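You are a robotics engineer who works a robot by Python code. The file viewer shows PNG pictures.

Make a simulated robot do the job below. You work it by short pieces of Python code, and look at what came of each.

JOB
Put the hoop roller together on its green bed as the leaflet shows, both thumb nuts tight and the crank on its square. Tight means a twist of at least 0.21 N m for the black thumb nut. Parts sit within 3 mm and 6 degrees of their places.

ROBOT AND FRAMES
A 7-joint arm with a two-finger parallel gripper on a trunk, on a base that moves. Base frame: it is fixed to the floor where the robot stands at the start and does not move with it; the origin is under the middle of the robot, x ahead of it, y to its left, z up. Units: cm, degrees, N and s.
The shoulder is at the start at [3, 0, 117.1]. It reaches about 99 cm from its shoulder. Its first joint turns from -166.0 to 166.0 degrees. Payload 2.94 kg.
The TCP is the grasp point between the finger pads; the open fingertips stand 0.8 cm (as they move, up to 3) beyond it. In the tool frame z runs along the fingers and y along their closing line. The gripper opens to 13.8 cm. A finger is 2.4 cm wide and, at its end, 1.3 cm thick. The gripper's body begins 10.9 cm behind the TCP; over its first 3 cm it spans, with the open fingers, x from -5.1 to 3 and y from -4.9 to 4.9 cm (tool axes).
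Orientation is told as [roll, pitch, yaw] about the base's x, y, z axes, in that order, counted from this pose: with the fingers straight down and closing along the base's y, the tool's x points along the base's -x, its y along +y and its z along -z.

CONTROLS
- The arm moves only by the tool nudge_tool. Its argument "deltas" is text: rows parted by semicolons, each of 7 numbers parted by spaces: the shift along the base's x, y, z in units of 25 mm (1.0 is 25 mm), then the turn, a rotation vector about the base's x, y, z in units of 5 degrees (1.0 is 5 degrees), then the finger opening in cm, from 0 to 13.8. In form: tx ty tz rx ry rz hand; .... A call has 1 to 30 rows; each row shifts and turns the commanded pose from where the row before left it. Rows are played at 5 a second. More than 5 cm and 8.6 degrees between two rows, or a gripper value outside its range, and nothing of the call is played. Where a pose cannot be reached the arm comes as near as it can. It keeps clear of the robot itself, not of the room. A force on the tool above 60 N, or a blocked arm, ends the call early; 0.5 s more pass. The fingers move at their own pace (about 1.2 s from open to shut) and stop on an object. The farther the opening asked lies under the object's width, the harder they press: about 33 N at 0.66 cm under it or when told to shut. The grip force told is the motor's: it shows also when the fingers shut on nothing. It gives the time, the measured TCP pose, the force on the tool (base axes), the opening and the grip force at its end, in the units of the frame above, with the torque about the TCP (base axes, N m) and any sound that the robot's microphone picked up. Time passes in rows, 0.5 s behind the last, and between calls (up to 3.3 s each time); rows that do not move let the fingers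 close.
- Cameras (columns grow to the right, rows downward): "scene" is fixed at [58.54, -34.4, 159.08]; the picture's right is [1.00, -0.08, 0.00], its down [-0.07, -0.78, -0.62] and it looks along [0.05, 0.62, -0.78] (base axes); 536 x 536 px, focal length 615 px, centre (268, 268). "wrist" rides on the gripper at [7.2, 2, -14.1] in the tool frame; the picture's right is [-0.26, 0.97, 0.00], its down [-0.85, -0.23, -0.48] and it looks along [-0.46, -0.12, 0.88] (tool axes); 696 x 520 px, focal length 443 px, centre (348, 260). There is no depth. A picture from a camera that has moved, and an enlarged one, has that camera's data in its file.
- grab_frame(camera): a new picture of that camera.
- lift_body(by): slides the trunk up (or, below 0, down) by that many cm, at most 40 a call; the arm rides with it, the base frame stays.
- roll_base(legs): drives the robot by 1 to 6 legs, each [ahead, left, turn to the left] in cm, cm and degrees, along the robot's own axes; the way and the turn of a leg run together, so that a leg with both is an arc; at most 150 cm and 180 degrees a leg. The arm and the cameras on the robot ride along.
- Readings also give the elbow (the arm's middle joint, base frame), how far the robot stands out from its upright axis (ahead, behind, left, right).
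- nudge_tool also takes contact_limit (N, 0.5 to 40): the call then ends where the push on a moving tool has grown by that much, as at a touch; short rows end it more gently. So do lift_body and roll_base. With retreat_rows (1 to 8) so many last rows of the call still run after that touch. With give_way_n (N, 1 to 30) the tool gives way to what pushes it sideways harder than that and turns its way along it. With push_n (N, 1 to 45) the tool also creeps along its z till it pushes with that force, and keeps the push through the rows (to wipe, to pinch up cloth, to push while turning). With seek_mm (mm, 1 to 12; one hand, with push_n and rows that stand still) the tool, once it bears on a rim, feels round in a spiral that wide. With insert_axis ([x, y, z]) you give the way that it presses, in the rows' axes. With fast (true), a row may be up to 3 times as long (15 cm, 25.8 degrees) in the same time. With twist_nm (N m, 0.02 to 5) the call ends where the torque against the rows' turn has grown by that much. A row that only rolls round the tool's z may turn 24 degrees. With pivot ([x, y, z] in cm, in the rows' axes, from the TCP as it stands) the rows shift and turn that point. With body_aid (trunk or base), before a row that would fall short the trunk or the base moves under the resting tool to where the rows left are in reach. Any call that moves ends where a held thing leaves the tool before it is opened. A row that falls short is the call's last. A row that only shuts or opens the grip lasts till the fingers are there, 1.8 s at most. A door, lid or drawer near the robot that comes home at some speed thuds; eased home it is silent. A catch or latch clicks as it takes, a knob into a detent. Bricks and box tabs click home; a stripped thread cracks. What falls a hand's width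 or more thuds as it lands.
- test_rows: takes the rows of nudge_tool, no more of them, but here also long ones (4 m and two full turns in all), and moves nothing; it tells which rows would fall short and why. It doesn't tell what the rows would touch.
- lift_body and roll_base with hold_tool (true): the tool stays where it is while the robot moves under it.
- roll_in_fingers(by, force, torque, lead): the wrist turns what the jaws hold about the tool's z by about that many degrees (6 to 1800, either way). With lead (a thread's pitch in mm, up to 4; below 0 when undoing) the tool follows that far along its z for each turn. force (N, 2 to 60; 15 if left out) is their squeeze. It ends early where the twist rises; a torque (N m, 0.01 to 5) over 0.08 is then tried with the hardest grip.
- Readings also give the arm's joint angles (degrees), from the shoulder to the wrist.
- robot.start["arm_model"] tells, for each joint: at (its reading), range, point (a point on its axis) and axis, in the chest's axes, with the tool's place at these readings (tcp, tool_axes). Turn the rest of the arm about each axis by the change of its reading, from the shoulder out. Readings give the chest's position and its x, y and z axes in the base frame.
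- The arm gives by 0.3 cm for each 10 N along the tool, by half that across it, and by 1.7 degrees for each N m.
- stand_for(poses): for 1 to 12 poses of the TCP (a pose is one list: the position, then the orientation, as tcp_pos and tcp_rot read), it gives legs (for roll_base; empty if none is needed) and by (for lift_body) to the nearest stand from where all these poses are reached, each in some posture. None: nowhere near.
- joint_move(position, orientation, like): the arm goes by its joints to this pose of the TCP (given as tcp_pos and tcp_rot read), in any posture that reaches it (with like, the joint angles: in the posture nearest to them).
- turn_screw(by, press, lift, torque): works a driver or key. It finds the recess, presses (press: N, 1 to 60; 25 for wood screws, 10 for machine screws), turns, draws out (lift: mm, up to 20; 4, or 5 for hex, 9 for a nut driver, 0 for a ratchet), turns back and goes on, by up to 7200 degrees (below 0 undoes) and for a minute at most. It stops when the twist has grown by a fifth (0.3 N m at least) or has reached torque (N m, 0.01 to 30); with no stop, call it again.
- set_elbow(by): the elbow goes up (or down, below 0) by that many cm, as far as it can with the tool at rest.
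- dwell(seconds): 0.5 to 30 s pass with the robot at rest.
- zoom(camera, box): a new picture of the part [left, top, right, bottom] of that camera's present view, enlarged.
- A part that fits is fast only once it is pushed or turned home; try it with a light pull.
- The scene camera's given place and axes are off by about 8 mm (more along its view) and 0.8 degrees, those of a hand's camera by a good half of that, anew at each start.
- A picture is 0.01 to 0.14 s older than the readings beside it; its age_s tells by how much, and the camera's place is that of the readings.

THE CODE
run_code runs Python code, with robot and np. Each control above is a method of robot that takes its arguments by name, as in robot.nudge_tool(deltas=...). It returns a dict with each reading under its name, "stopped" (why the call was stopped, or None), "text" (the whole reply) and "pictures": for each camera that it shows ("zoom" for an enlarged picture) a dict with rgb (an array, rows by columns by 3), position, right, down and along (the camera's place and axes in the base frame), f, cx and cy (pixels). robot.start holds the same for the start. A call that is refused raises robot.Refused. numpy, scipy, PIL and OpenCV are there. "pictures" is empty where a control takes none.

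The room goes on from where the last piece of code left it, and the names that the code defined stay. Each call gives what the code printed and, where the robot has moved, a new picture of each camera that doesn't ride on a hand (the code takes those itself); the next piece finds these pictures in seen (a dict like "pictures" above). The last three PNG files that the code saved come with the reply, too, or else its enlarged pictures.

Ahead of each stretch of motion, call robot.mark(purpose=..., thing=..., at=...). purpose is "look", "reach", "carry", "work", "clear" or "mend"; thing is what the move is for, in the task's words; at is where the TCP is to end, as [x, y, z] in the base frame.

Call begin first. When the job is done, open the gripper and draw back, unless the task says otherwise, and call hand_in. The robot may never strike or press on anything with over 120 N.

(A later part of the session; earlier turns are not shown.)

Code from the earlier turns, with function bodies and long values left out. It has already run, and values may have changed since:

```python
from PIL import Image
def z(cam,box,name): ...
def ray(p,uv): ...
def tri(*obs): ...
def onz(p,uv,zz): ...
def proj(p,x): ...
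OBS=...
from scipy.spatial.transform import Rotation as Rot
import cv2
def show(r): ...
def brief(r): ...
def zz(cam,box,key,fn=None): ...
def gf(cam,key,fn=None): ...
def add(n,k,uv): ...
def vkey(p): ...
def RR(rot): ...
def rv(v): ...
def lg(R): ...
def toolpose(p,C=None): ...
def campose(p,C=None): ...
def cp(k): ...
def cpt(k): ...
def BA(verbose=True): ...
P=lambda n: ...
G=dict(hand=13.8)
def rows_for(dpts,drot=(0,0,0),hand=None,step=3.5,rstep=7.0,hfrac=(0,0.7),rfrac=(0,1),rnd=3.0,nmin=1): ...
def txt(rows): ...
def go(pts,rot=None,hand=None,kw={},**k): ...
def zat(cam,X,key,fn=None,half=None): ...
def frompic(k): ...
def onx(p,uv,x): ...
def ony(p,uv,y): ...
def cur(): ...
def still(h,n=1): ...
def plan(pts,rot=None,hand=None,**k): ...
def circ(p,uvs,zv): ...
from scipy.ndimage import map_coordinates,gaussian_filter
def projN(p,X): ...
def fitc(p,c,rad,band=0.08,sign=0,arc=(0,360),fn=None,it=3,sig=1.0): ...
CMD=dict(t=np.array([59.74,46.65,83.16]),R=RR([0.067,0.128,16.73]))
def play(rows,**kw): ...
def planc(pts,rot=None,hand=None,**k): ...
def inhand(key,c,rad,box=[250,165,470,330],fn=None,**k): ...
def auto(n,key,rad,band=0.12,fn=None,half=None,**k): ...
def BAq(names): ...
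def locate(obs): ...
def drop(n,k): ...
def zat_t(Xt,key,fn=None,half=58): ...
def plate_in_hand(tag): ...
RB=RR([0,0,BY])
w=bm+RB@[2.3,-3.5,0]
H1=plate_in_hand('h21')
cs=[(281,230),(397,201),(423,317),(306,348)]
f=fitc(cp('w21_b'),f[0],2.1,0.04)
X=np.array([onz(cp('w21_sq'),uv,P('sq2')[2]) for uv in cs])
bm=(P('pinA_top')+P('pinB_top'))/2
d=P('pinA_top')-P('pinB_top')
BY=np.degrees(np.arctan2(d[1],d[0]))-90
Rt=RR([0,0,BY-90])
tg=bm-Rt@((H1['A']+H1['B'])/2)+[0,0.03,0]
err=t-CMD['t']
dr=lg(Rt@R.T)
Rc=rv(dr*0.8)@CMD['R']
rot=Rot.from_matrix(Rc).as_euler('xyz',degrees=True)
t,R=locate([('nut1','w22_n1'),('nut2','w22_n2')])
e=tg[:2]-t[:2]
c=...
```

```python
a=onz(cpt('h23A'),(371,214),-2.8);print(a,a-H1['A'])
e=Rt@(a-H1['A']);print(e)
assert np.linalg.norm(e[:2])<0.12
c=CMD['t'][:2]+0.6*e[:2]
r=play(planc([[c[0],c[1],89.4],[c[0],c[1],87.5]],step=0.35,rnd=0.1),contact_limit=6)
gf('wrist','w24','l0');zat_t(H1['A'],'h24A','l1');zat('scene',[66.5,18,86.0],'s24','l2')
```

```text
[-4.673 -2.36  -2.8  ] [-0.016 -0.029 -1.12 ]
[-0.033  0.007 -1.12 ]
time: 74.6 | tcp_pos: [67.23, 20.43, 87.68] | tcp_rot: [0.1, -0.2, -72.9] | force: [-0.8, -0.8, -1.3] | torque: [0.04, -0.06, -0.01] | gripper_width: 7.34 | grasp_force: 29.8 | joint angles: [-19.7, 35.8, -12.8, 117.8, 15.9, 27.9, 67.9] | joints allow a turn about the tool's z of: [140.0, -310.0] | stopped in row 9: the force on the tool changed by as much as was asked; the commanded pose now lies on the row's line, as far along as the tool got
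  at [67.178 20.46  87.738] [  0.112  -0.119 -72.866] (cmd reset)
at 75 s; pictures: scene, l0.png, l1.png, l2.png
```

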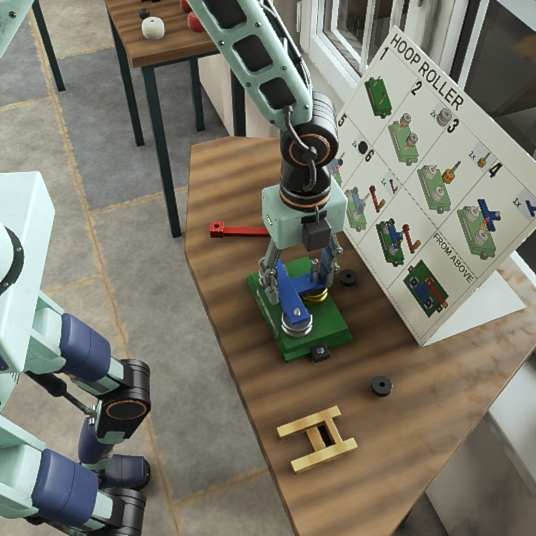

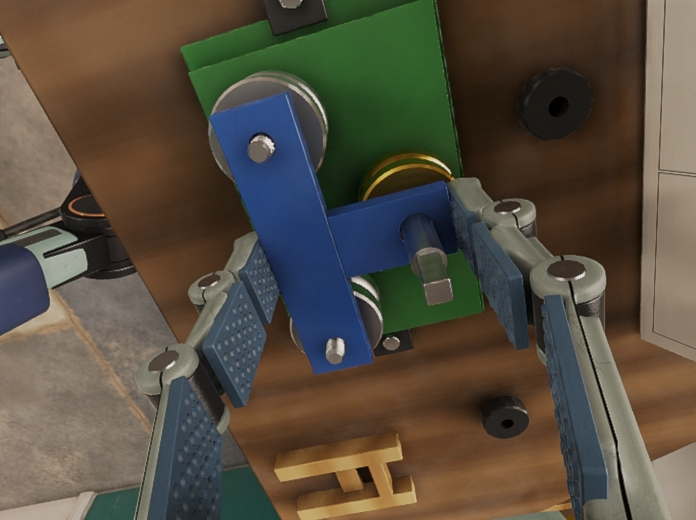

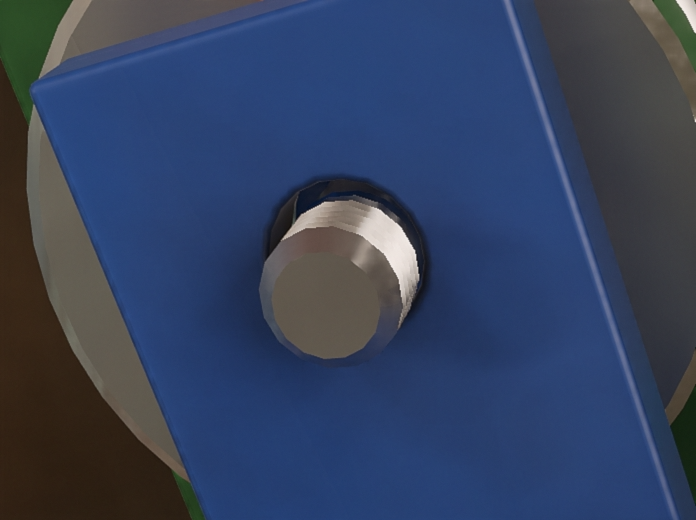

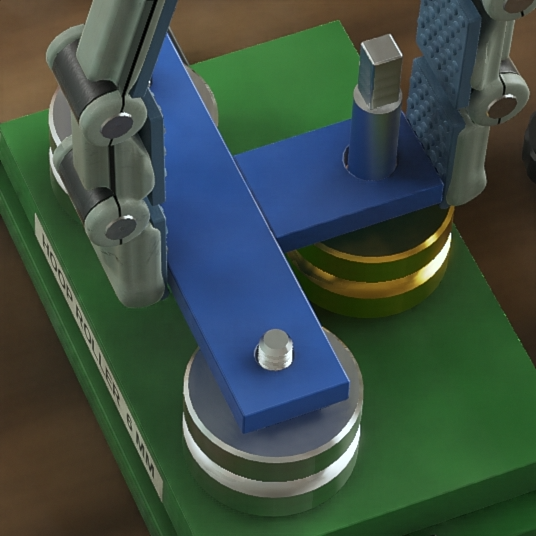

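```python
CMD['t']=np.array([c[0],c[1],87.7]);CMD['R']=RR(rot)
robot.mark(purpose='clear',thing='blue plate',at=[c[0],c[1],91.5])
r=play(np.vstack([still(8.8),planc([[c[0],c[1],91.5]],hand=8.8,step=2.2,hfrac=(0,0.01))]))
auto('pinA_top','w25_A',0.3,band=0.08);auto('pinB_top','w25_B',0.3,band=0.08);auto('nut1','w25_n1',0.43,band=0.15);auto('nut2','w25_n2',0.43,band=0.15)
gf('wrist','w25','l0');zat('scene',[66.5,19,86.0],'s25','l2',half=52);zz('wrist',[200,70,480,330],'w25_pl','l1')
```

```text
time: 75.9 | tcp_pos: [67.44, 20.39, 91.73] | tcp_rot: [0.2, -0.2, -72.9] | force: [0.5, -0.3, -0.7] | torque: [0.0, 0.04, 0.0] | gripper_width: 8.8 | grasp_force: 0.0 | joint angles: [-21.6, 30.7, -15.0, 117.7, 14.0, 33.1, 69.6] | joints allow a turn about the tool's z of: [140.0, -310.0]
  at [67.281 20.432 91.762] [  0.155  -0.15  -72.888] err [0.046 0.122 0.262] [-0.052 -0.008  0.233]
pinA_top (array([63.837, 24.099, 86.895]), np.float64(0.6352), 0.0114, array([371.411, 258.756])) [0.146 0.022 0.   ]
pinB_top (array([66.491, 15.376, 86.895]), np.float64(0.6346), 0.0158, array([361.866, 250.937])) [0.108 0.094 0.   ]
nut1 (array([76.035, 25.018, 81.486]), np.float64(0.7623), 0.0148, array([366.745, 258.895])) [0.183 0.009 0.   ]
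nut2 (array([77.773,  5.323, 81.485]), np.float64(0.8366), 0.005, array([364.975, 266.422])) [ 0.25  -0.077  0.   ]
at 76 s; pictures: scene, l0.png, l2.png, l1.png
```

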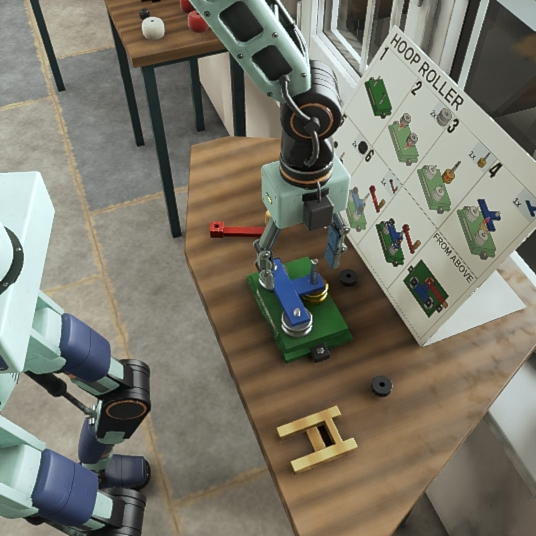

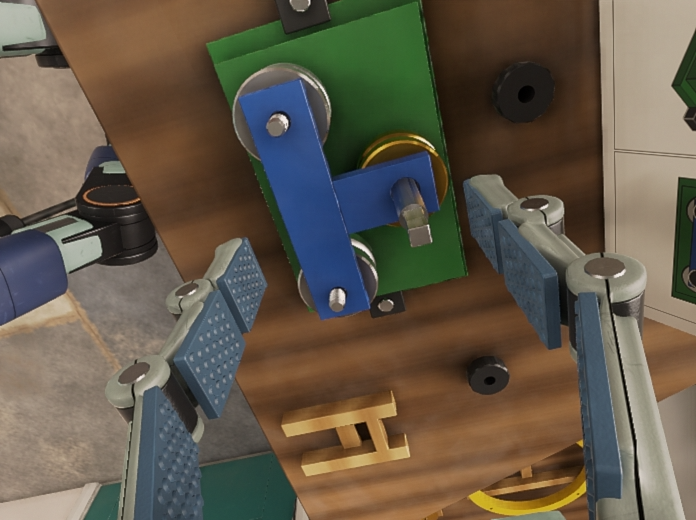

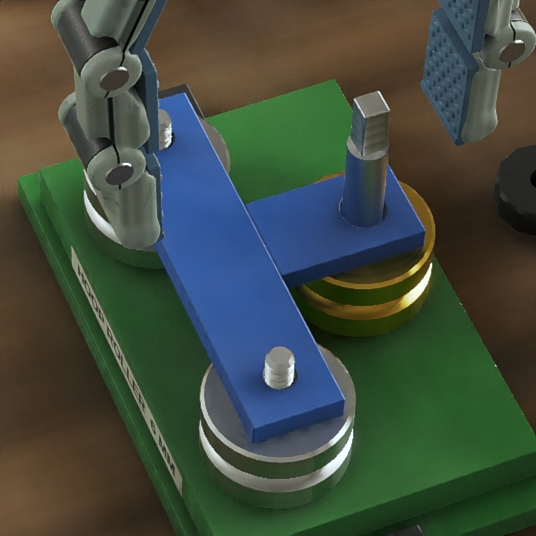

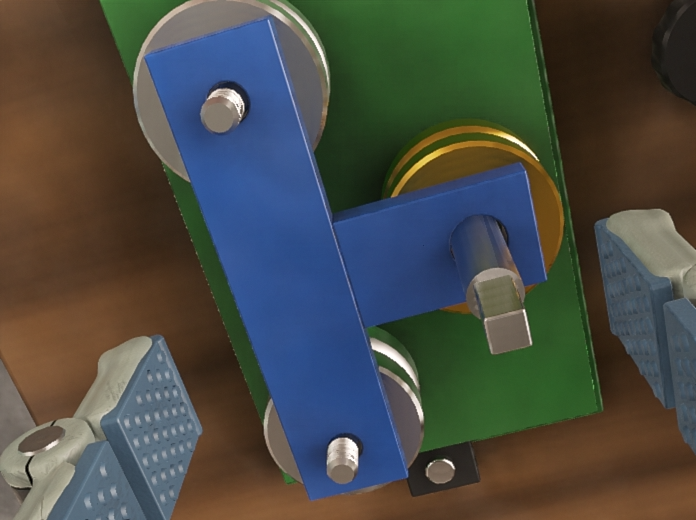

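```python
def findc(p,c,rad,rng=0.35,arc=(0,360)):
    g=gaussian_filter(p['rgb'].astype(float),(1.5,1.5,0));c=np.array(c,float)
    th=np.radians(np.linspace(arc[0],arc[1],48,endpoint=False));D=np.c_[np.cos(th),np.sin(th),0*th]
    o=np.arange(-rng,rng+1e-6,0.01);O=np.stack(np.meshgrid(o,o,[0.]),-1).reshape(-1,3)
    def samp(rr):
        uv=projN(p,c+O[:,None,:]+D[None]*rr)
        return np.stack([map_coordinates(g[...,j],[uv[...,1]-0.5,uv[...,0]-0.5],order=1,mode='nearest') for j in range(3)],-1)
    sc=np.log(1+np.linalg.norm(samp(rad+0.018)-samp(rad-0.018),axis=2)).mean(1)
    return fitc(p,c+O[sc.argmax()],rad,0.03,arc=arc)
def auto(n,key,rad,band=None,new=True):
    if new: zat('wrist',P(n),key)
    f=findc(cp(key),P(n),rad);ok=abs(f[1]-2*rad)<0.025 and f[2]<0.007
    print(n,'OK' if ok else 'BAD',f[1],f[2],f[0]-P(n))
    if ok: add(n,key,f[3])
    else: drop(n,key)
    return ok
for n,k,ra in [('pinA_top','w25_A',0.3),('pinB_top','w25_B',0.3),('nut1','w25_n1',0.433),('nut2','w25_n2',0.433)]: auto(n,k,ra,new=False)
for n,a,b in [('q1',(309,500),(253,429)),('q2',(408,480),(344.5,400)),('q3',(270,19),(186,92.5)),('q4',(547,279),(424.5,233)),('q5',(525,169),None),('sq2',(508,333),(371.5,104))]:
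    if b: add(n,'w25_pl',a);add(n,'s25',b)
BAq(['pinA_top','pinB_top','nut1','nut2','sq2','q1','q2','q3','q4'])
# nut profile overlay
p=cp('w7_n2');im=np.clip(p['rgb'].astype(float)*2.2,0,255).astype(np.uint8)
th=np.linspace(0,2*np.pi,60);D=np.c_[np.cos(th),np.sin(th),0*th]
for dz,ra,col in [(0,1.4,(255,0,0)),(-0.12,1.5,(0,255,0)),(-1.1,1.5,(0,255,255)),(-1.6,0.8,(255,255,0))]:
    for q in projN(p,P('nut2')+[0,0,dz]+D*ra): cv2.circle(im,(int(q[0]),int(q[1])),1,col,-1)
Image.fromarray(im).save('l0.png')
p=cp('w8_B');im=cv2.resize(p['rgb'][80:340,260:520],None,fx=3,fy=3,interpolation=cv2.INTER_CUBIC)
v=p['position']-P('pinB_top');v[2]=0;v/=np.linalg.norm(v);s=np.cross([0,0,1],v)
for sg in (1,-1):
  for i in range(8):
    q=(proj(p,P('pinB_top')+sg*s*0.45-[0,0,0.125*i+0.1])-[260,80])*3;cv2.circle(im,(int(q[0]),int(q[1])),3,(255,0,0),-1)
Image.fromarray(im).save('l1.png')
```

```text
pinA_top OK 0.5971 0.0015 [ 0.205 -0.004  0.   ]
pinB_top OK 0.6002 0.0028 [ 0.204 -0.035  0.   ]
nut1 OK 0.8701 0.0015 [ 0.248 -0.015  0.   ]
nut2 OK 0.8635 0.003 [ 0.253 -0.096  0.   ]
cost 115.9 581 235
w [-0.241 -0.455 -0.284  0.111  0.117 -0.456] [0.027 0.02  0.07  0.045 0.058 0.052]
wt [ 0.058 -0.02   0.041  0.068  0.047 -0.138]
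s [-0.042 -0.245  0.319  0.098  0.111  0.475] g [1.181 6.956 0.799 3.355]
pinA_top [63.7   24.081 86.887]
pinB_top [66.393 15.287 86.887]
nut1 [75.861 25.016 81.474]
nut2 [77.539  5.397 81.475]
sq2 [69.461 21.096 90.592]
q1 [65.493 13.649 85.78 ]
q2 [68.15  14.397 85.803]
q3 [64.698 25.886 85.743]
q4 [71.217 20.195 85.568]
at 76 s; pictures: l0.png, l1.png
```

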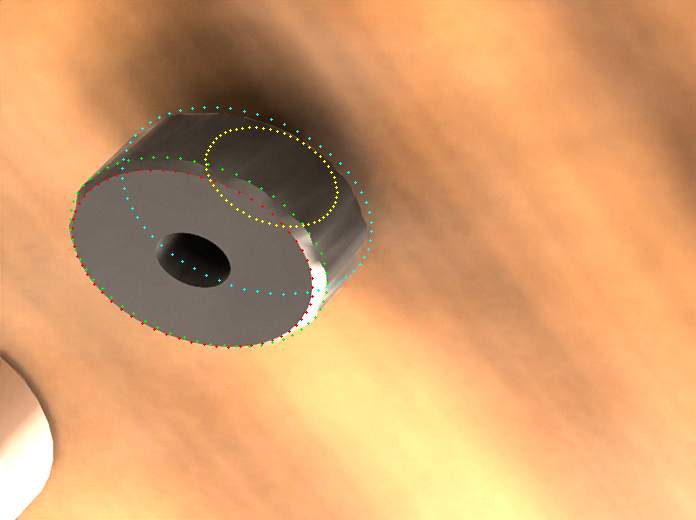

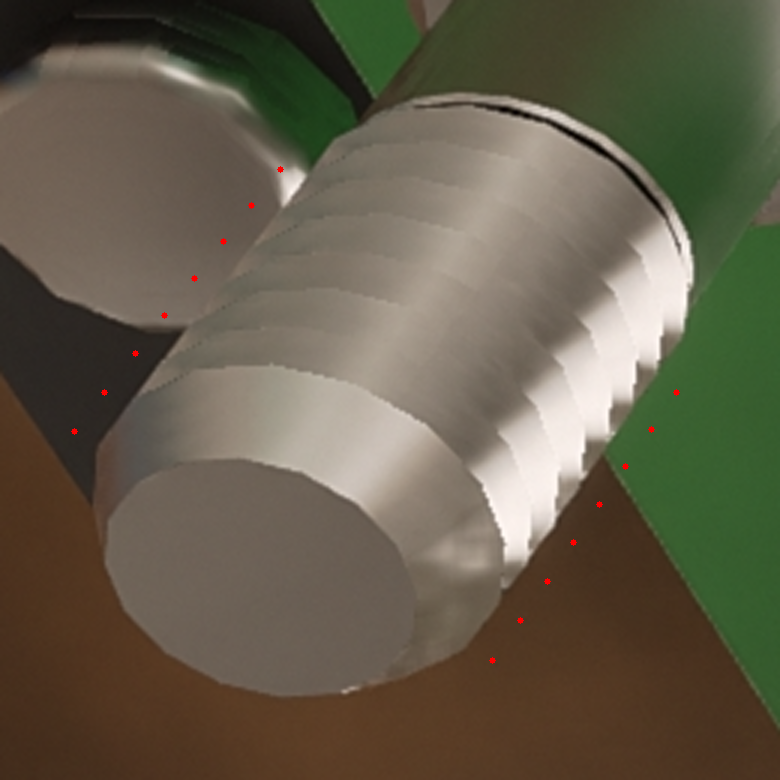

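```python
q=P('nut2');c=CMD['t'].copy();CMD['t'][2]+=0.1
robot.mark(purpose='reach',thing='first thumb nut',at=[q[0],q[1],83.25])
rows=planc([[c[0],c[1],96.0],[q[0],q[1],94],[q[0],q[1],86.0]],rot=[0,0,17],hand=5.0,step=2.6,rnd=2.2,rstep=8.3,rfrac=(0.12,0.97),hfrac=(0.3,0.7))
print(len(rows));r=play(rows)
auto('nut2','w26_n2',0.433)
t,R=locate([('nut2','w26_n2')])
gf('wrist','w26','l0')
```

```text
18
time: 80.0 | tcp_pos: [77.44, 5.28, 85.96] | tcp_rot: [0.0, 0.1, 16.9] | force: [0.1, -0.2, -0.1] | torque: [0.01, -0.02, -0.02] | gripper_width: 5.05 | grasp_force: 0.1 | joint angles: [12.0, 47.8, 4.0, 94.5, -4.9, 38.0, -22.5] | joints allow a turn about the tool's z of: [240.0, -190.0]
  at [77.412  5.301 85.975] [-0.061  0.103 16.883] err [-0.127 -0.096 -0.025] [-0.088  0.081 -0.117]
nut2 OK 0.8674 0.0008 [-0.011 -0.024  0.   ]
located [77.439  5.308 85.986] [-0.061  0.101 16.883] vs cmd [-0.1   -0.089 -0.014] res [0. 0.]
at 80 s; pictures: scene, l0.png
```

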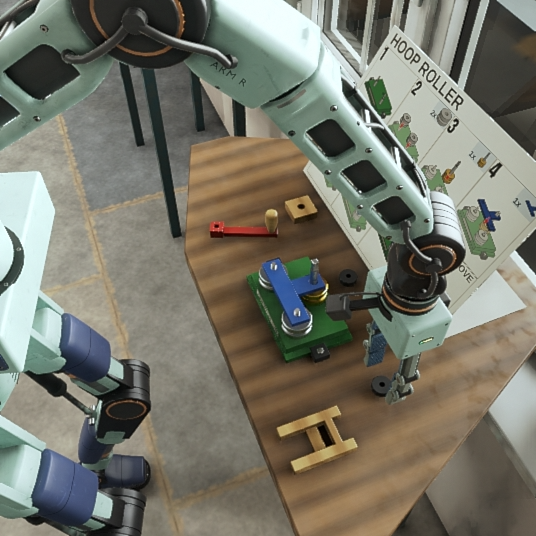

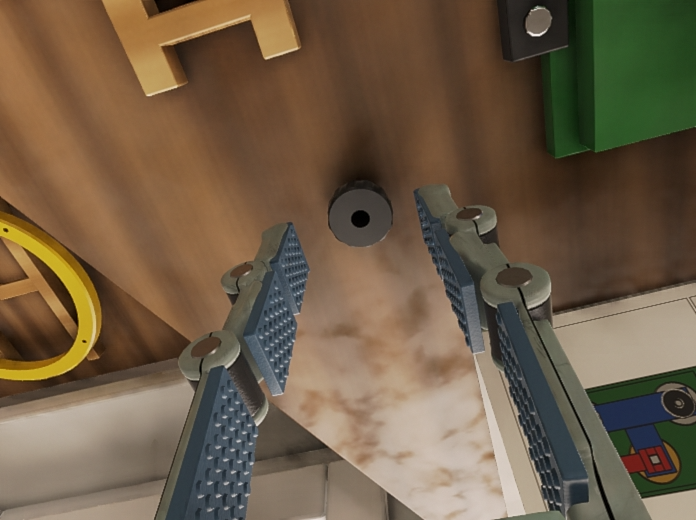

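```python
c=CMD['t'][:2]+0.7*(q[:2]-t[:2])
r=play(np.vstack([planc([[c[0],c[1],85],[c[0],c[1],83.22]],hand=4.4,step=1.1),still(2.1)]))
def nut_in_hand(k,fn=None,zt=-1.75):
    zat_t([0,0,zt],k,fn,half=70);f=findc(cpt(k),[0,0,zt],0.433);g=fitc(cpt(k),f[0],1.39,0.04);print(k,f[:3],g[:3]);return f[0]
n0=nut_in_hand('h27')
robot.mark(purpose='carry',thing='first thumb nut',at=[66.4,15.3,90.1])
r=play(planc([[c[0],c[1],92.3],[68.6,13.4,92.0]],step=2.2,rnd=4))
n1=nut_in_hand('h28','l1')
auto('pinB_top','w28_B',0.3);auto('pinA_top','w28_A',0.3)
gf('wrist','w28','l0')
```

```text
time: 82.2 | tcp_pos: [77.53, 5.49, 83.31] | tcp_rot: [0.0, 0.1, 16.9] | force: [-0.4, 0.1, 0.1] | torque: [0.03, 0.0, 0.02] | gripper_width: 2.92 | grasp_force: 32.3 | joint angles: [11.6, 51.1, 3.8, 93.6, -5.1, 35.6, -22.1] | joints allow a turn about the tool's z of: [240.0, -190.0]
  at [77.593  5.492 83.282] [-0.042  0.156 16.889] err [-0.016  0.033  0.062] [-0.086  0.138 -0.111]
h27 (array([-0.158, -0.007, -1.75 ]), np.float64(0.8632), 0.0008) (array([-0.158, -0.007, -1.75 ]), np.float64(2.7879), 0.002)
time: 85.2 | tcp_pos: [68.67, 13.46, 92.03] | tcp_rot: [-0.1, 0.1, 16.9] | force: [-1.0, 0.0, 0.1] | torque: [-0.04, -0.01, 0.02] | gripper_width: 2.92 | grasp_force: 31.9 | joint angles: [4.3, 30.3, 4.7, 115.8, -4.4, 34.1, -13.7] | joints allow a turn about the tool's z of: [240.0, -210.0]
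  at [68.651 13.434 92.067] [-0.095  0.08  16.943] err [0.051 0.034 0.067] [-0.114  0.049 -0.057]
h28 (array([-0.159, -0.007, -1.75 ]), np.float64(0.8646), 0.0008) (array([-0.151, -0.006, -1.75 ]), np.float64(2.7976), 0.0059)
pinB_top OK 0.5947 0.0015 [0.057 0.036 0.   ]
pinA_top OK 0.5968 0.0026 [0.078 0.004 0.   ]
at 85 s; pictures: scene, l1.png, l0.png
```

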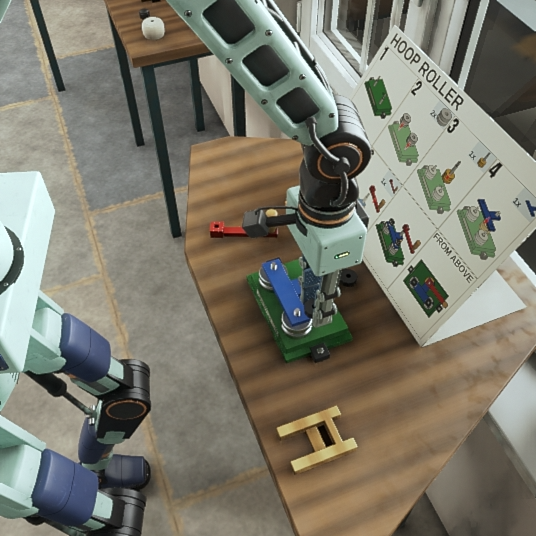

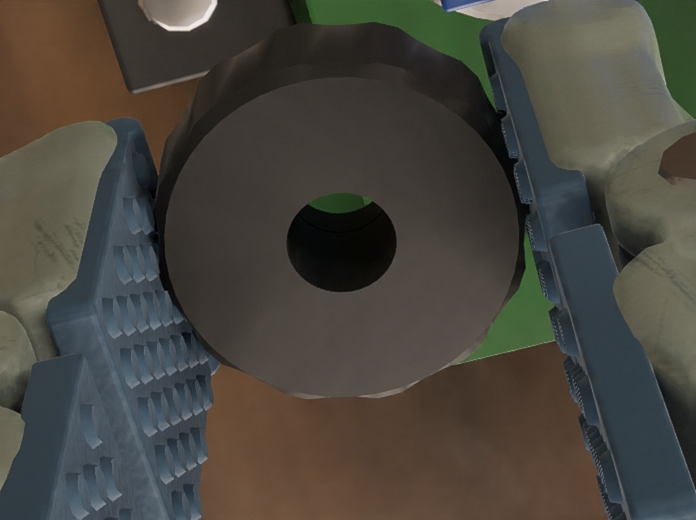

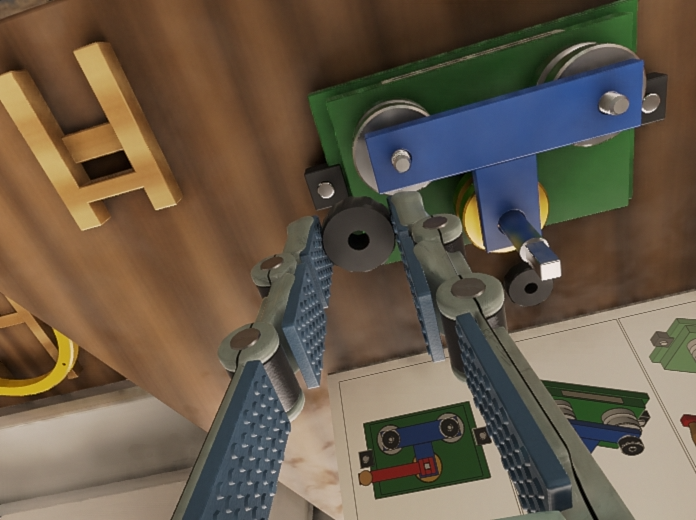

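```python
auto('nut1','w28_n1',0.433)
zat('wrist',P('scrB'),'w28_sB');f=findc(cp('w28_sB'),P('scrB'),0.37);print(f)
BAq(['pinA_top','pinB_top','nut1','nut2'])
t,R=locate([('pinA_top','w28_A'),('pinB_top','w28_B'),('nut1','w28_n1')])
NO=np.array([-0.135,-0.012,0])
tg=P('pinB_top')-R@NO;print(tg)
c=tg[:2]-0.7*(t-CMD['t'])[:2]
r=play(planc([[c[0],c[1],91.7],[c[0],c[1],90.6]],step=1.1,rnd=1))
auto('pinA_top','w29_A',0.3);auto('nut1','w29_n1',0.433)
gf('wrist','w29','l0');n1=nut_in_hand('h29','l1');zat('scene',P('pinB_top'),'s29','l2')
t,R=locate([(n,k) for n,k in [('pinA_top','w29_A'),('nut1','w29_n1')] if k in dict(OBS[n])]);print('off',tg-t)
```

```text
nut1 OK 0.8619 0.0015 [ 0.041 -0.002  0.   ]
(array([69.675, 11.757, 81.388]), np.float64(0.8077), 0.0085, array([357.386, 271.021]))
cost 119.2 613 247
w [-0.244 -0.454 -0.279  0.111  0.119 -0.453] [0.026 0.019 0.07  0.044 0.056 0.05 ]
wt [ 0.052 -0.018  0.047  0.062  0.045 -0.135]
s [-0.033 -0.245  0.309  0.103  0.115  0.476] g [1.181 6.958 0.799 3.356]
pinA_top [63.703 24.082 86.887]
pinB_top [66.394 15.29  86.889]
nut1 [75.861 25.017 81.475]
nut2 [77.538  5.4   81.475]
located [68.598 13.419 92.094] [-0.091  0.087 16.952] vs cmd [-0.002  0.019  0.094] res [ 0.1 -0.2 -0.1  0.1 -0.  -0. ]
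[66.52  15.34  86.888]
time: 86.6 | tcp_pos: [66.51, 15.33, 90.51] | tcp_rot: [0.0, 0.1, 16.9] | force: [0.0, 0.7, -0.5] | torque: [0.01, -0.03, 0.0] | gripper_width: 2.92 | grasp_force: 32.0 | joint angles: [1.7, 30.3, 4.6, 120.1, -4.7, 30.0, -10.8] | joints allow a turn about the tool's z of: [240.0, -210.0]
  at [66.493 15.356 90.553] [-0.001  0.157 16.883] err [-0.028  0.029 -0.047] [-0.047  0.15  -0.117]
pinA_top OK 0.5958 0.0015 [ 0.027 -0.031  0.   ]
nut1 BAD 0.9061 0.0189 [ 0.329 -0.087  0.   ]
h29 (array([-0.16 , -0.006, -1.75 ]), np.float64(0.8654), 0.0011) (array([-0.156, -0.007, -1.75 ]), np.float64(2.7919), 0.0025)
located [66.475 15.344 90.542] [-0.003  0.158 16.885] vs cmd [-0.045  0.017 -0.058] res [-0. -0.]
off [ 0.044 -0.004 -3.654]
at 87 s; pictures: scene, l0.png, l1.png, l2.png
```

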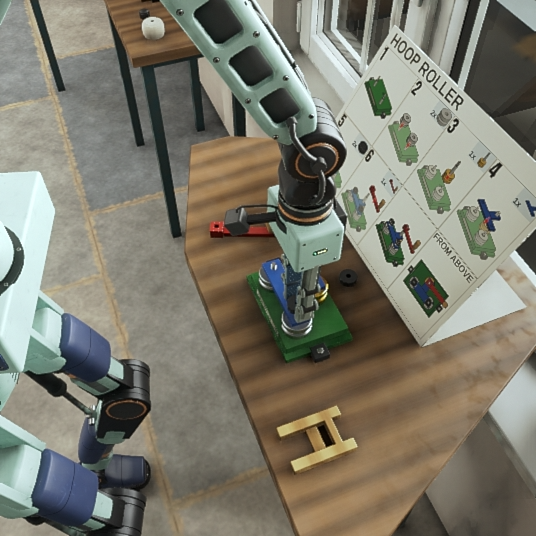

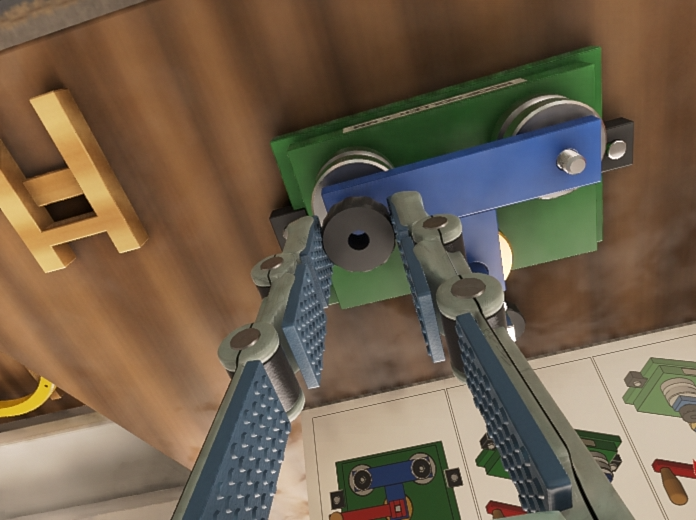

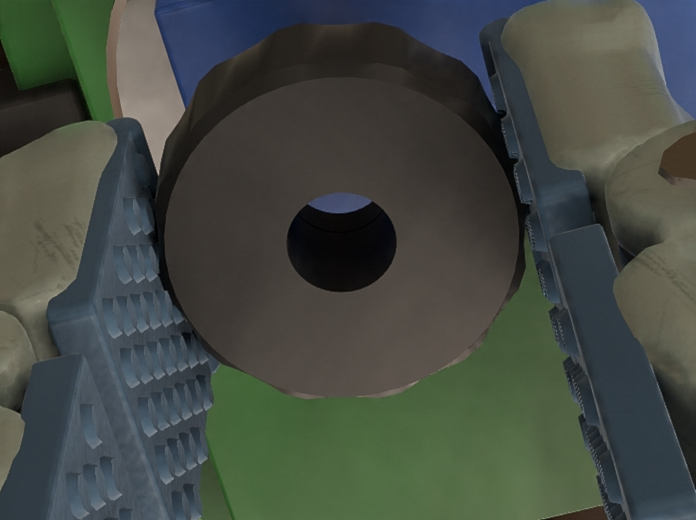

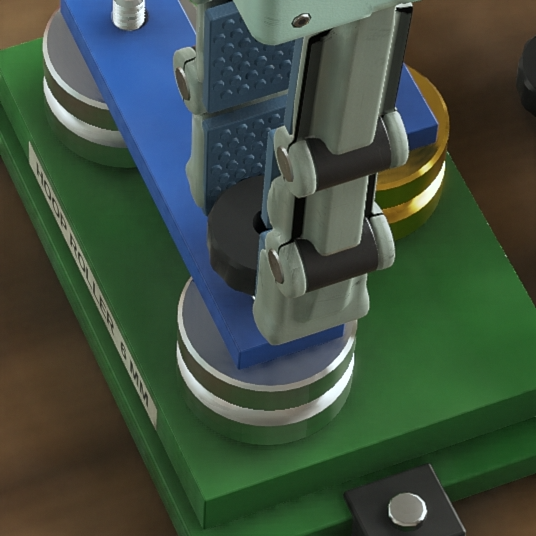

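```python
def lower(c,zend,lim,step=0.12):
    Rk=CMD['R'].copy()
    r=play(planc([[c[0],c[1],CMD['t'][2]-0.12],[c[0],c[1],zend]],step=step,rnd=0.05),contact_limit=lim)
    if r['stopped']: CMD['t'][:2]=c[:2];CMD['R']=Rk
    return r
c=CMD['t'][:2]+0.6*(tg-t)[:2]
r=lower(c,89.4,4)
auto('pinA_top','w30_A',0.3);t,R=locate([('pinA_top','w30_A')])
n1=nut_in_hand('h30','l1');zat('scene',P('pinB_top'),'s30','l2')
```

```text
time: 89.2 | tcp_pos: [66.45, 15.34, 89.71] | tcp_rot: [0.0, 0.2, 16.9] | force: [0.5, -0.2, 0.0] | torque: [-0.04, 0.03, -0.02] | gripper_width: 2.92 | grasp_force: 31.8 | joint angles: [1.5, 31.5, 4.4, 119.9, -4.8, 28.9, -10.6] | joints allow a turn about the tool's z of: [240.0, -210.0] | stopped in row 10: the force on the tool changed by as much as was asked; the commanded pose now lies on the row's line, as far along as the tool got
  at [66.515 15.312 89.744] [-0.021  0.204 16.885] (cmd reset)
pinA_top OK 0.5977 0.0015 [-0.07 -0.    0.  ]
located [66.508 15.321 89.747] [-0.021  0.205 16.885] vs cmd [-0.04  -0.003  0.003] res [ 0. -0.]
h30 (array([-0.171, -0.001, -1.75 ]), np.float64(0.864), 0.0008) (array([-0.167, -0.001, -1.75 ]), np.float64(2.7906), 0.0031)
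at 89 s; pictures: scene, l1.png, l2.png
```

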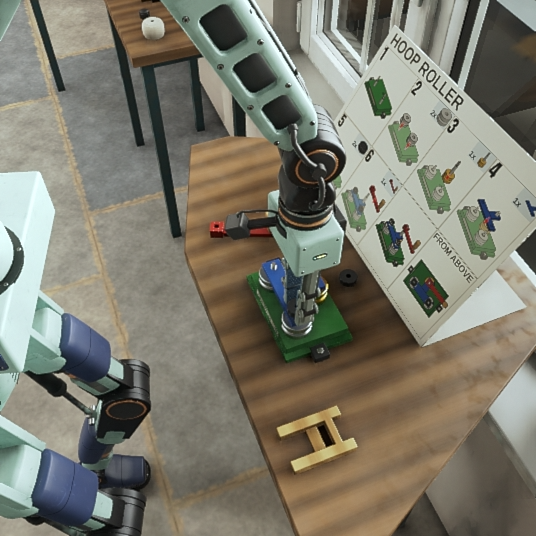

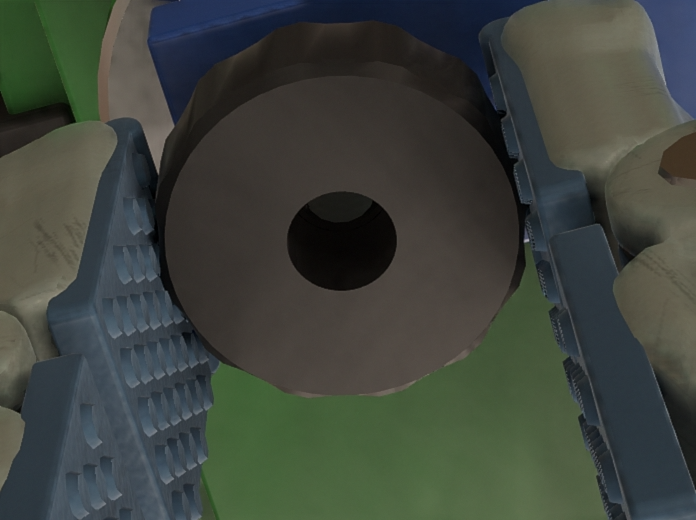

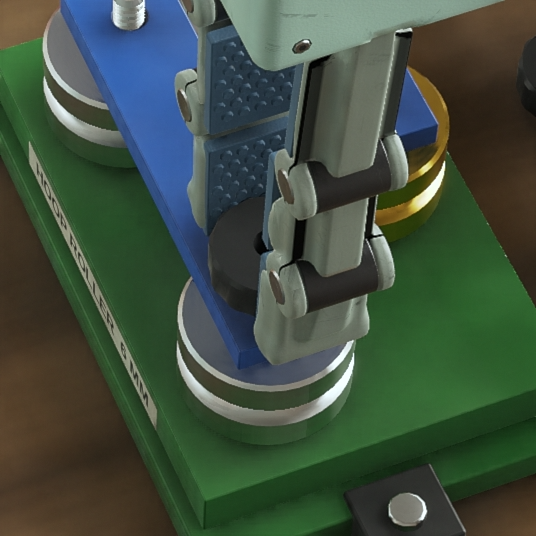

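```python
def start_stroke(off,deg=119,push=0.1):
    n=int(np.ceil(deg/8.5));rows=[];R0=CMD['R'].copy();prev=-R0@off
    for i in range(1,n+1):
        p_=-rv([0,0,-deg*i/n])@R0@off;d=p_-prev;prev=p_
        d[2]=-0.125*deg/360/n-(push/2 if i<=2 else 0)
        rows.append([*(d/2.5),0,0,-deg/n/5,G['hand']])
    return np.array(rows)
robot.mark(purpose='work',thing='first thumb nut',at=[66.4,15.3,89.15])
NO=np.array([-0.14,-0.005,0])
r=play(start_stroke(NO),twist_nm=0.2)
n1=nut_in_hand('h31','l1');zat('scene',P('pinB_top'),'s31','l2');gf('wrist','w31','l0')
```

```text
time: 92.4 | tcp_pos: [66.22, 15.11, 89.72] | tcp_rot: [0.0, -0.1, -101.9] | force: [-0.9, -1.9, 0.0] | torque: [0.0, -0.05, 0.03] | gripper_width: 2.92 | grasp_force: 32.8 | joint angles: [-23.1, 33.7, -24.9, 120.6, 27.1, 30.9, 80.0] | joints allow a turn about the tool's z of: [120.0, -330.0]
  at [66.209 15.193 89.708] [   0.04     0.005 -101.872] err [-0.181  0.052  0.105] [-0.003 -0.04   0.128]
h31 (array([-0.17 ,  0.002, -1.75 ]), np.float64(0.8647), 0.0015) (array([-0.166,  0.003, -1.75 ]), np.float64(2.7921), 0.0069)
at 92 s; pictures: scene, l1.png, l2.png, l0.png
```

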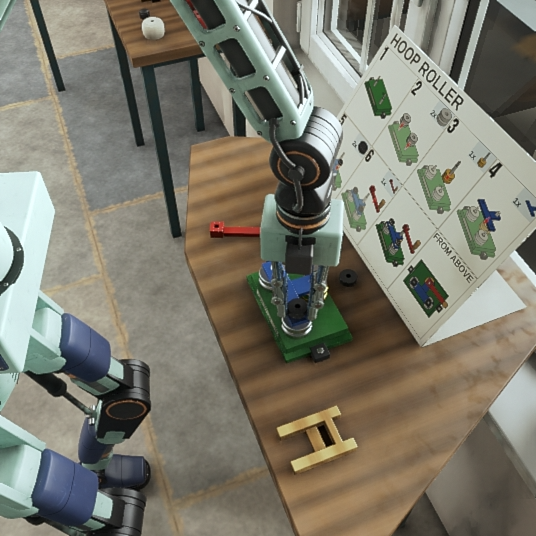

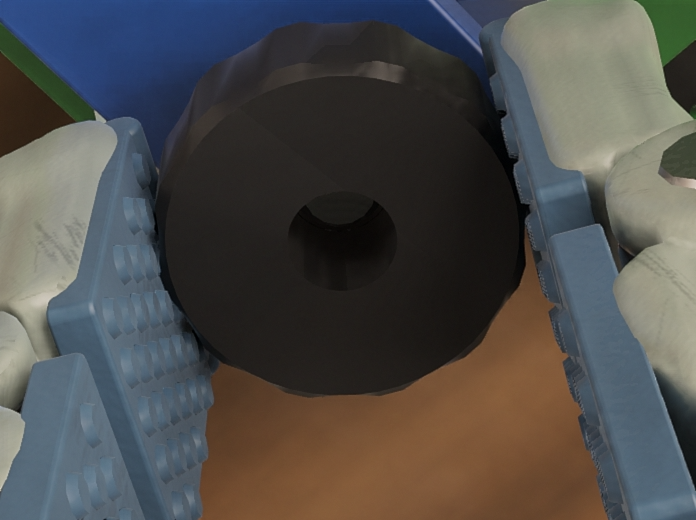

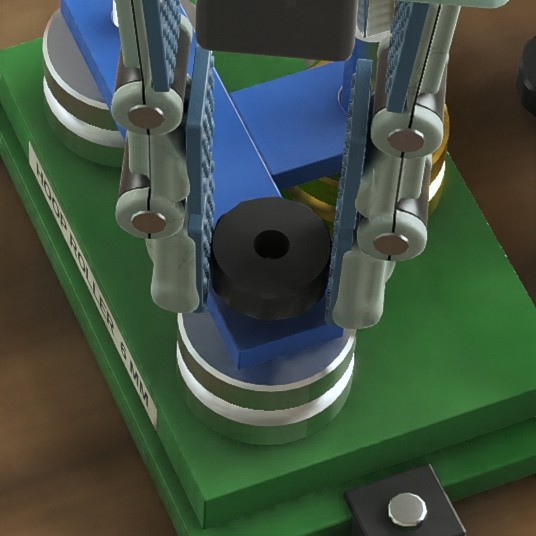

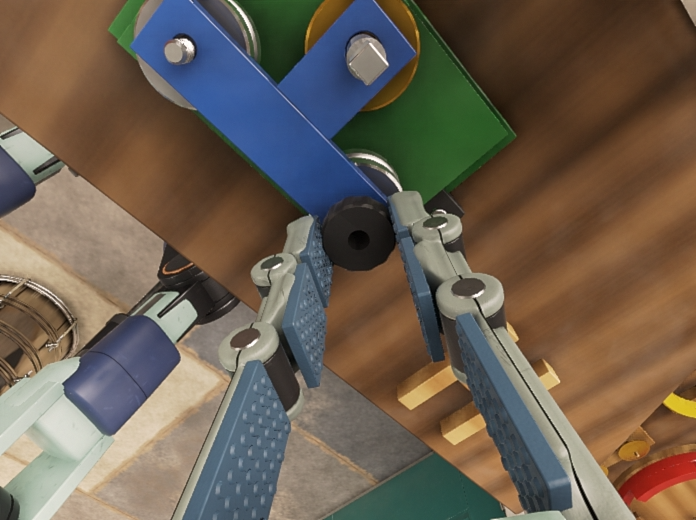

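```python
auto('pinA_top','w31_A',0.3);t,R=locate([('pinA_top','w31_A')]);print('pin in tool',R.T@(P('pinB_top')-t))
def back_stroke(cxy,deg=119,dz=0.05):
    d=np.r_[np.array(cxy)-CMD['t'][:2],dz]
    rows=[[0,0,0,0,0,0,3.8],[*(d/2.5),0,0,8/5,3.8]]+[[0,0,0,0,0,(deg-8)/5/5,3.8]]*5
    return np.array(rows)
r=play(back_stroke([66.40,15.27]))
n1=nut_in_hand('h32','l0')
if np.linalg.norm(n1[:2])<0.12:
    r=robot.roll_in_fingers(by=1080,force=15,torque=0.3,lead=1.25);brief(r)
    G['hand']=r['gripper_width'];print(cur())
    n1=nut_in_hand('h33','l1');zat('scene',P('pinB_top'),'s33','l2')
```

```text
pinA_top OK 0.599 0.0015 [-0.07  -0.021  0.   ]
located [66.279 15.132 89.677] [   0.044    0.001 -101.876] vs cmd [-0.111 -0.009  0.075] res [0.1 0. ]
pin in tool [-0.178  0.078 -2.789]
time: 94.9 | tcp_pos: [66.35, 15.24, 89.78] | tcp_rot: [-0.2, -0.1, 17.3] | force: [-0.4, -0.1, -0.7] | torque: [0.0, 0.02, 0.0] | gripper_width: 3.85 | grasp_force: 0.1 | joint angles: [1.3, 31.2, 4.3, 120.3, -4.8, 28.6, -10.9] | joints allow a turn about the tool's z of: [240.0, -210.0]
  at [66.336 15.425 89.821] [-0.192 -0.099 17.261] err [-0.064  0.155  0.168] [-0.154 -0.151  0.261]
h32 (array([-0.115, -0.056, -1.75 ]), np.float64(0.8569), 0.0008) (array([-0.111, -0.058, -1.75 ]), np.float64(2.7673), 0.0022)
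at 95 s; pictures: scene, l0.png
```

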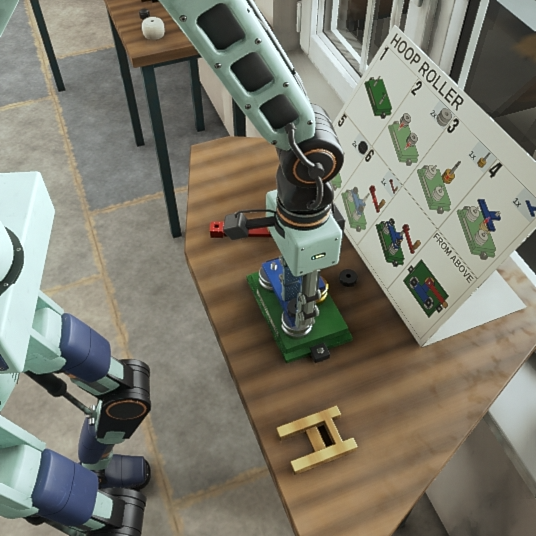

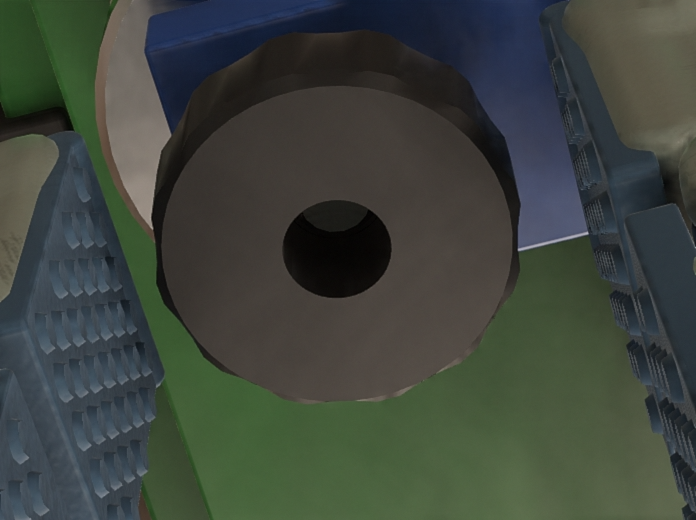

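```python
r=robot.roll_in_fingers(by=1080,force=15,torque=0.3,lead=1.25);brief(r)
G['hand']=r['gripper_width'];print(cur())
n1=nut_in_hand('h33','l1');zat('scene',P('pinB_top'),'s33','l2')
```

```text
time: 132.2 | tcp_pos: [66.31, 15.27, 89.26] | tcp_rot: [-1.0, 0.2, -164.1] | force: [-1.2, 0.3, -0.2] | mean force: [0.0, -0.03, -0.34] | torque: [0.02, -0.01, 0.01] | gripper_width: 4.42 | grasp_force: 0.1 | joint angles: [-34.0, 38.7, -38.9, 120.3, 43.8, 36.2, 127.8] | fingers rolled: 1080.0 | strokes: 7
(array([66.36 , 15.306, 89.264]), array([  -1.053,    0.168, -164.032]))
h33 (array([ 0.032, -0.022, -1.75 ]), np.float64(0.8672), 0.0015) (array([ 0.034, -0.021, -1.75 ]), np.float64(2.7872), 0.0055)
at 132 s; pictures: scene, l1.png, l2.png
```

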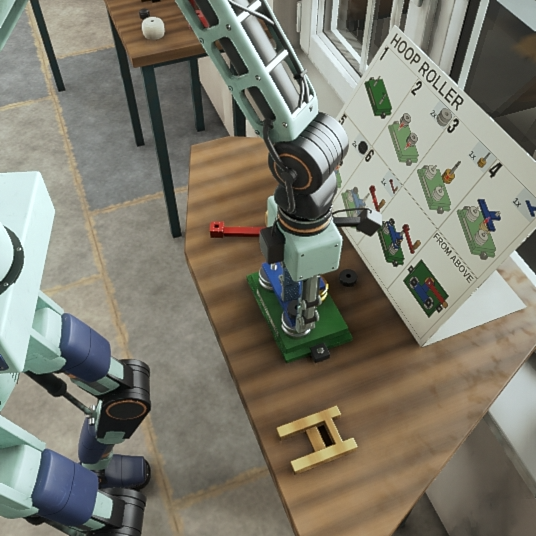

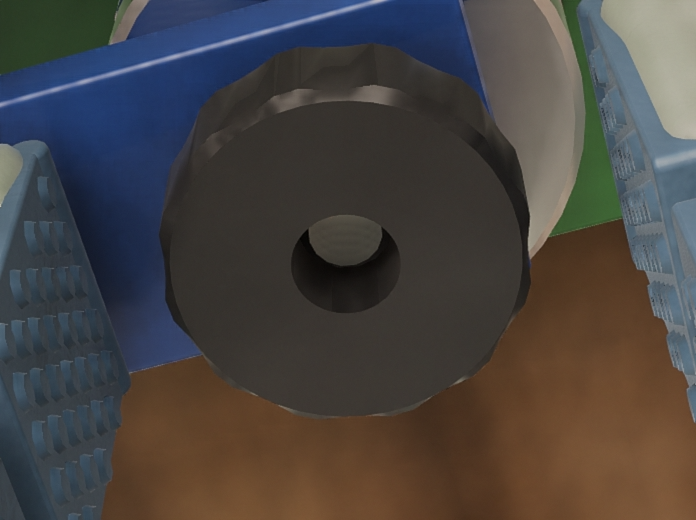

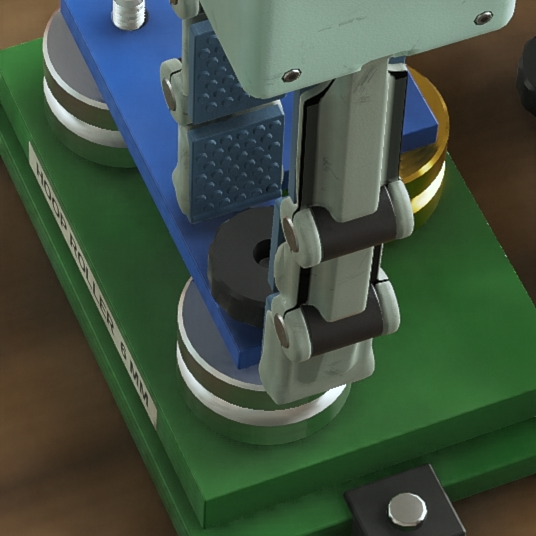

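```python
t,ro=cur();CMD['t']=t;CMD['R']=RR(ro)
r=play(np.array([[0,0,0,0,0,a/5,4.4] for a in [12,22,23.5,23.5,23.5,23.5,23,19,11]]))
n1=nut_in_hand('h34','l1')
auto('pinA_top','w34_A',0.3);t,R=locate([('pinA_top','w34_A')]);print('pin in tool',R.T@(P('pinB_top')-t))
```

```text
time: 134.4 | tcp_pos: [66.57, 15.32, 89.42] | tcp_rot: [-1.1, 0.0, 17.5] | force: [-0.5, 1.2, 0.0] | torque: [0.03, 0.07, -0.01] | gripper_width: 4.42 | grasp_force: 0.1 | joint angles: [-0.5, 31.7, 2.8, 120.5, -5.4, 27.7, -10.2] | joints allow a turn about the tool's z of: [240.0, -210.0]
  at [66.572 15.315 89.349] [-1.103  0.026 17.549] err [0.212 0.009 0.085] [-0.006 -0.151  0.582]
h34 (array([-0.082,  0.074, -1.75 ]), np.float64(0.8618), 0.0015) (array([-0.075,  0.068, -1.75 ]), np.float64(2.7844), 0.0031)
pinA_top OK 0.6006 0.0015 [0.121 0.074 0.   ]
located [66.491 15.307 89.32 ] [-1.106  0.028 17.556] vs cmd [0.131 0.001 0.056] res [-0.  -0.1]
pin in tool [-0.096  0.059 -2.431]
at 134 s; pictures: scene, l1.png
```

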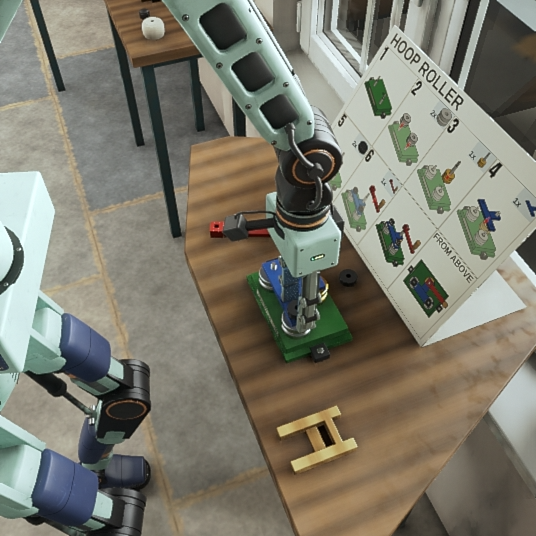

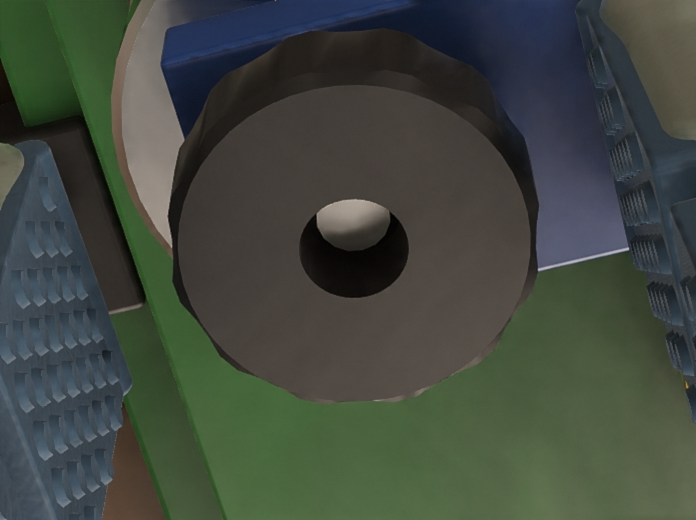

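```python
c=CMD['t']+np.r_[(P('pinB_top')-t)[:2]*0.7,0]
r=play(planc([c],rot=[0,0,17],hand=3.8))
r=robot.roll_in_fingers(by=1080,force=15,torque=0.3,lead=1.25);brief(r)
G['hand']=r['gripper_width'];print(cur())
n1=nut_in_hand('h35','l1');zat('scene',P('pinB_top'),'s35','l2')
```

```text
time: 135.2 | tcp_pos: [66.41, 15.31, 89.39] | tcp_rot: [-0.1, -0.4, 17.1] | force: [-0.2, -0.8, -0.2] | torque: [0.0, 0.01, 0.01] | gripper_width: 3.8 | grasp_force: 0.0 | joint angles: [1.1, 31.5, 3.9, 120.9, -4.3, 27.2, -11.5] | joints allow a turn about the tool's z of: [240.0, -210.0]
  at [66.396 15.344 89.33 ] [-0.096 -0.411 17.173] err [0.103 0.05  0.066] [ 0.029 -0.421  0.172]
time: 150.7 | tcp_pos: [66.4, 15.4, 89.25] | tcp_rot: [0.2, -0.1, -7.0] | force: [-0.3, 0.0, 0.5] | mean force: [0.16, -0.07, -0.07] | torque: [-0.01, -0.04, 0.03] | gripper_width: 4.41 | grasp_force: 0.0 | joint angles: [-3.8, 31.9, -2.0, 120.6, 2.7, 27.5, 6.5] | fingers rolled: 261.0 | strokes: 4 | stopped: the twist at the wrist rose to the torque asked for
(array([66.332, 15.346, 89.184]), array([ 0.19 , -0.095, -7.001]))
h35 (array([ 0.016, -0.008, -1.75 ]), np.float64(0.864), 0.0014) (array([ 0.016, -0.009, -1.75 ]), np.float64(2.7817), 0.002)
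at 151 s; pictures: scene, l1.png, l2.png
```

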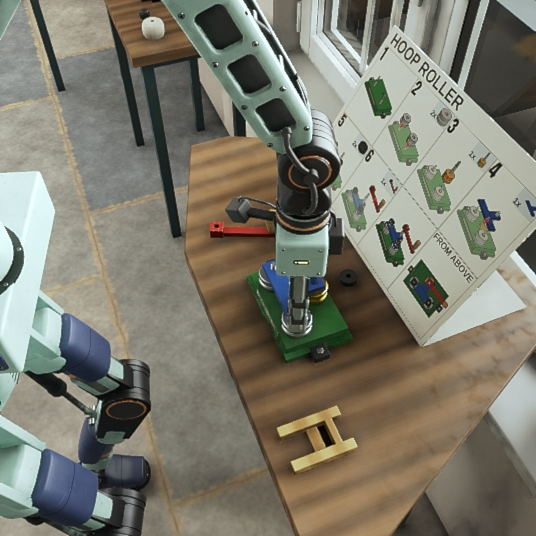

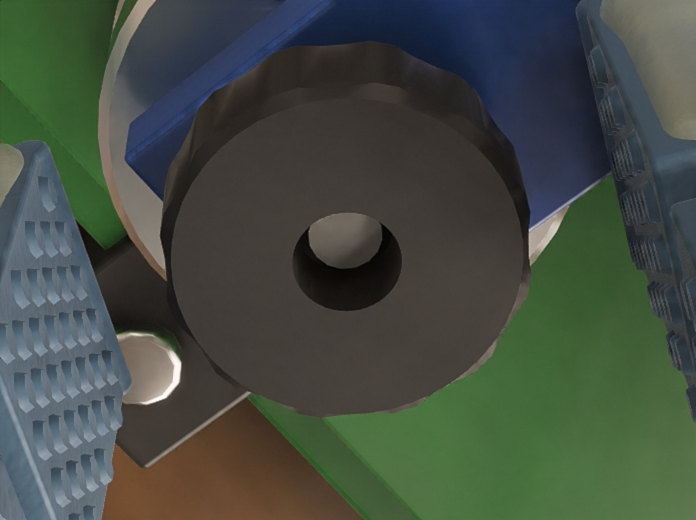

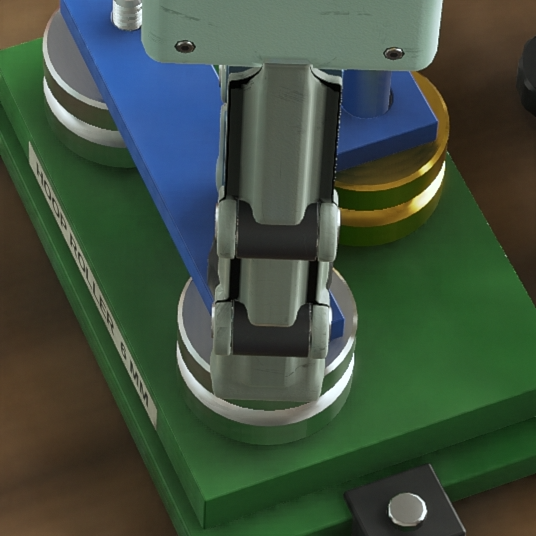

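```python
t,ro=cur();CMD['t']=np.array([66.36,15.3,89.2]);CMD['R']=RR(ro)
q=P('nut1');c=CMD['t'].copy()
robot.mark(purpose='reach',thing='second thumb nut',at=[q[0],q[1],83.25])
rows=planc([[c[0],c[1],95.5],[q[0],q[1],95.5],[q[0],q[1],86.0]],rot=[0,0,17],hand=5.0,step=2.6,rnd=3.5,rfrac=(0.15,0.8),hfrac=(0.3,0.7))
print(len(rows));r=play(rows)
auto('nut1','w36_n1',0.433)
t,R=locate([('nut1','w36_n1')])
gf('wrist','w36','l0');zat('scene',[68,19,86],'s36','l1',half=55)
```

```text
15
time: 154.2 | tcp_pos: [75.87, 24.83, 86.01] | tcp_rot: [0.0, -0.1, 17.0] | force: [-0.1, 0.4, -0.3] | torque: [-0.02, -0.01, 0.0] | gripper_width: 4.97 | grasp_force: 0.0 | joint angles: [-10.1, 46.4, 3.2, 97.4, -3.9, 36.2, -1.7] | joints allow a turn about the tool's z of: [220.0, -210.0]
  at [75.837 24.877 85.947] [-0.013 -0.087 16.993] err [-0.023 -0.141 -0.053] [ 0.013 -0.087 -0.007]
nut1 OK 0.8714 0.0008 [ 0.097 -0.084  0.   ]
located [75.806 24.918 85.935] [-0.011 -0.086 16.994] vs cmd [-0.055 -0.1   -0.065] res [ 0.1 -0. ]
at 154 s; pictures: scene, l0.png, l1.png
```

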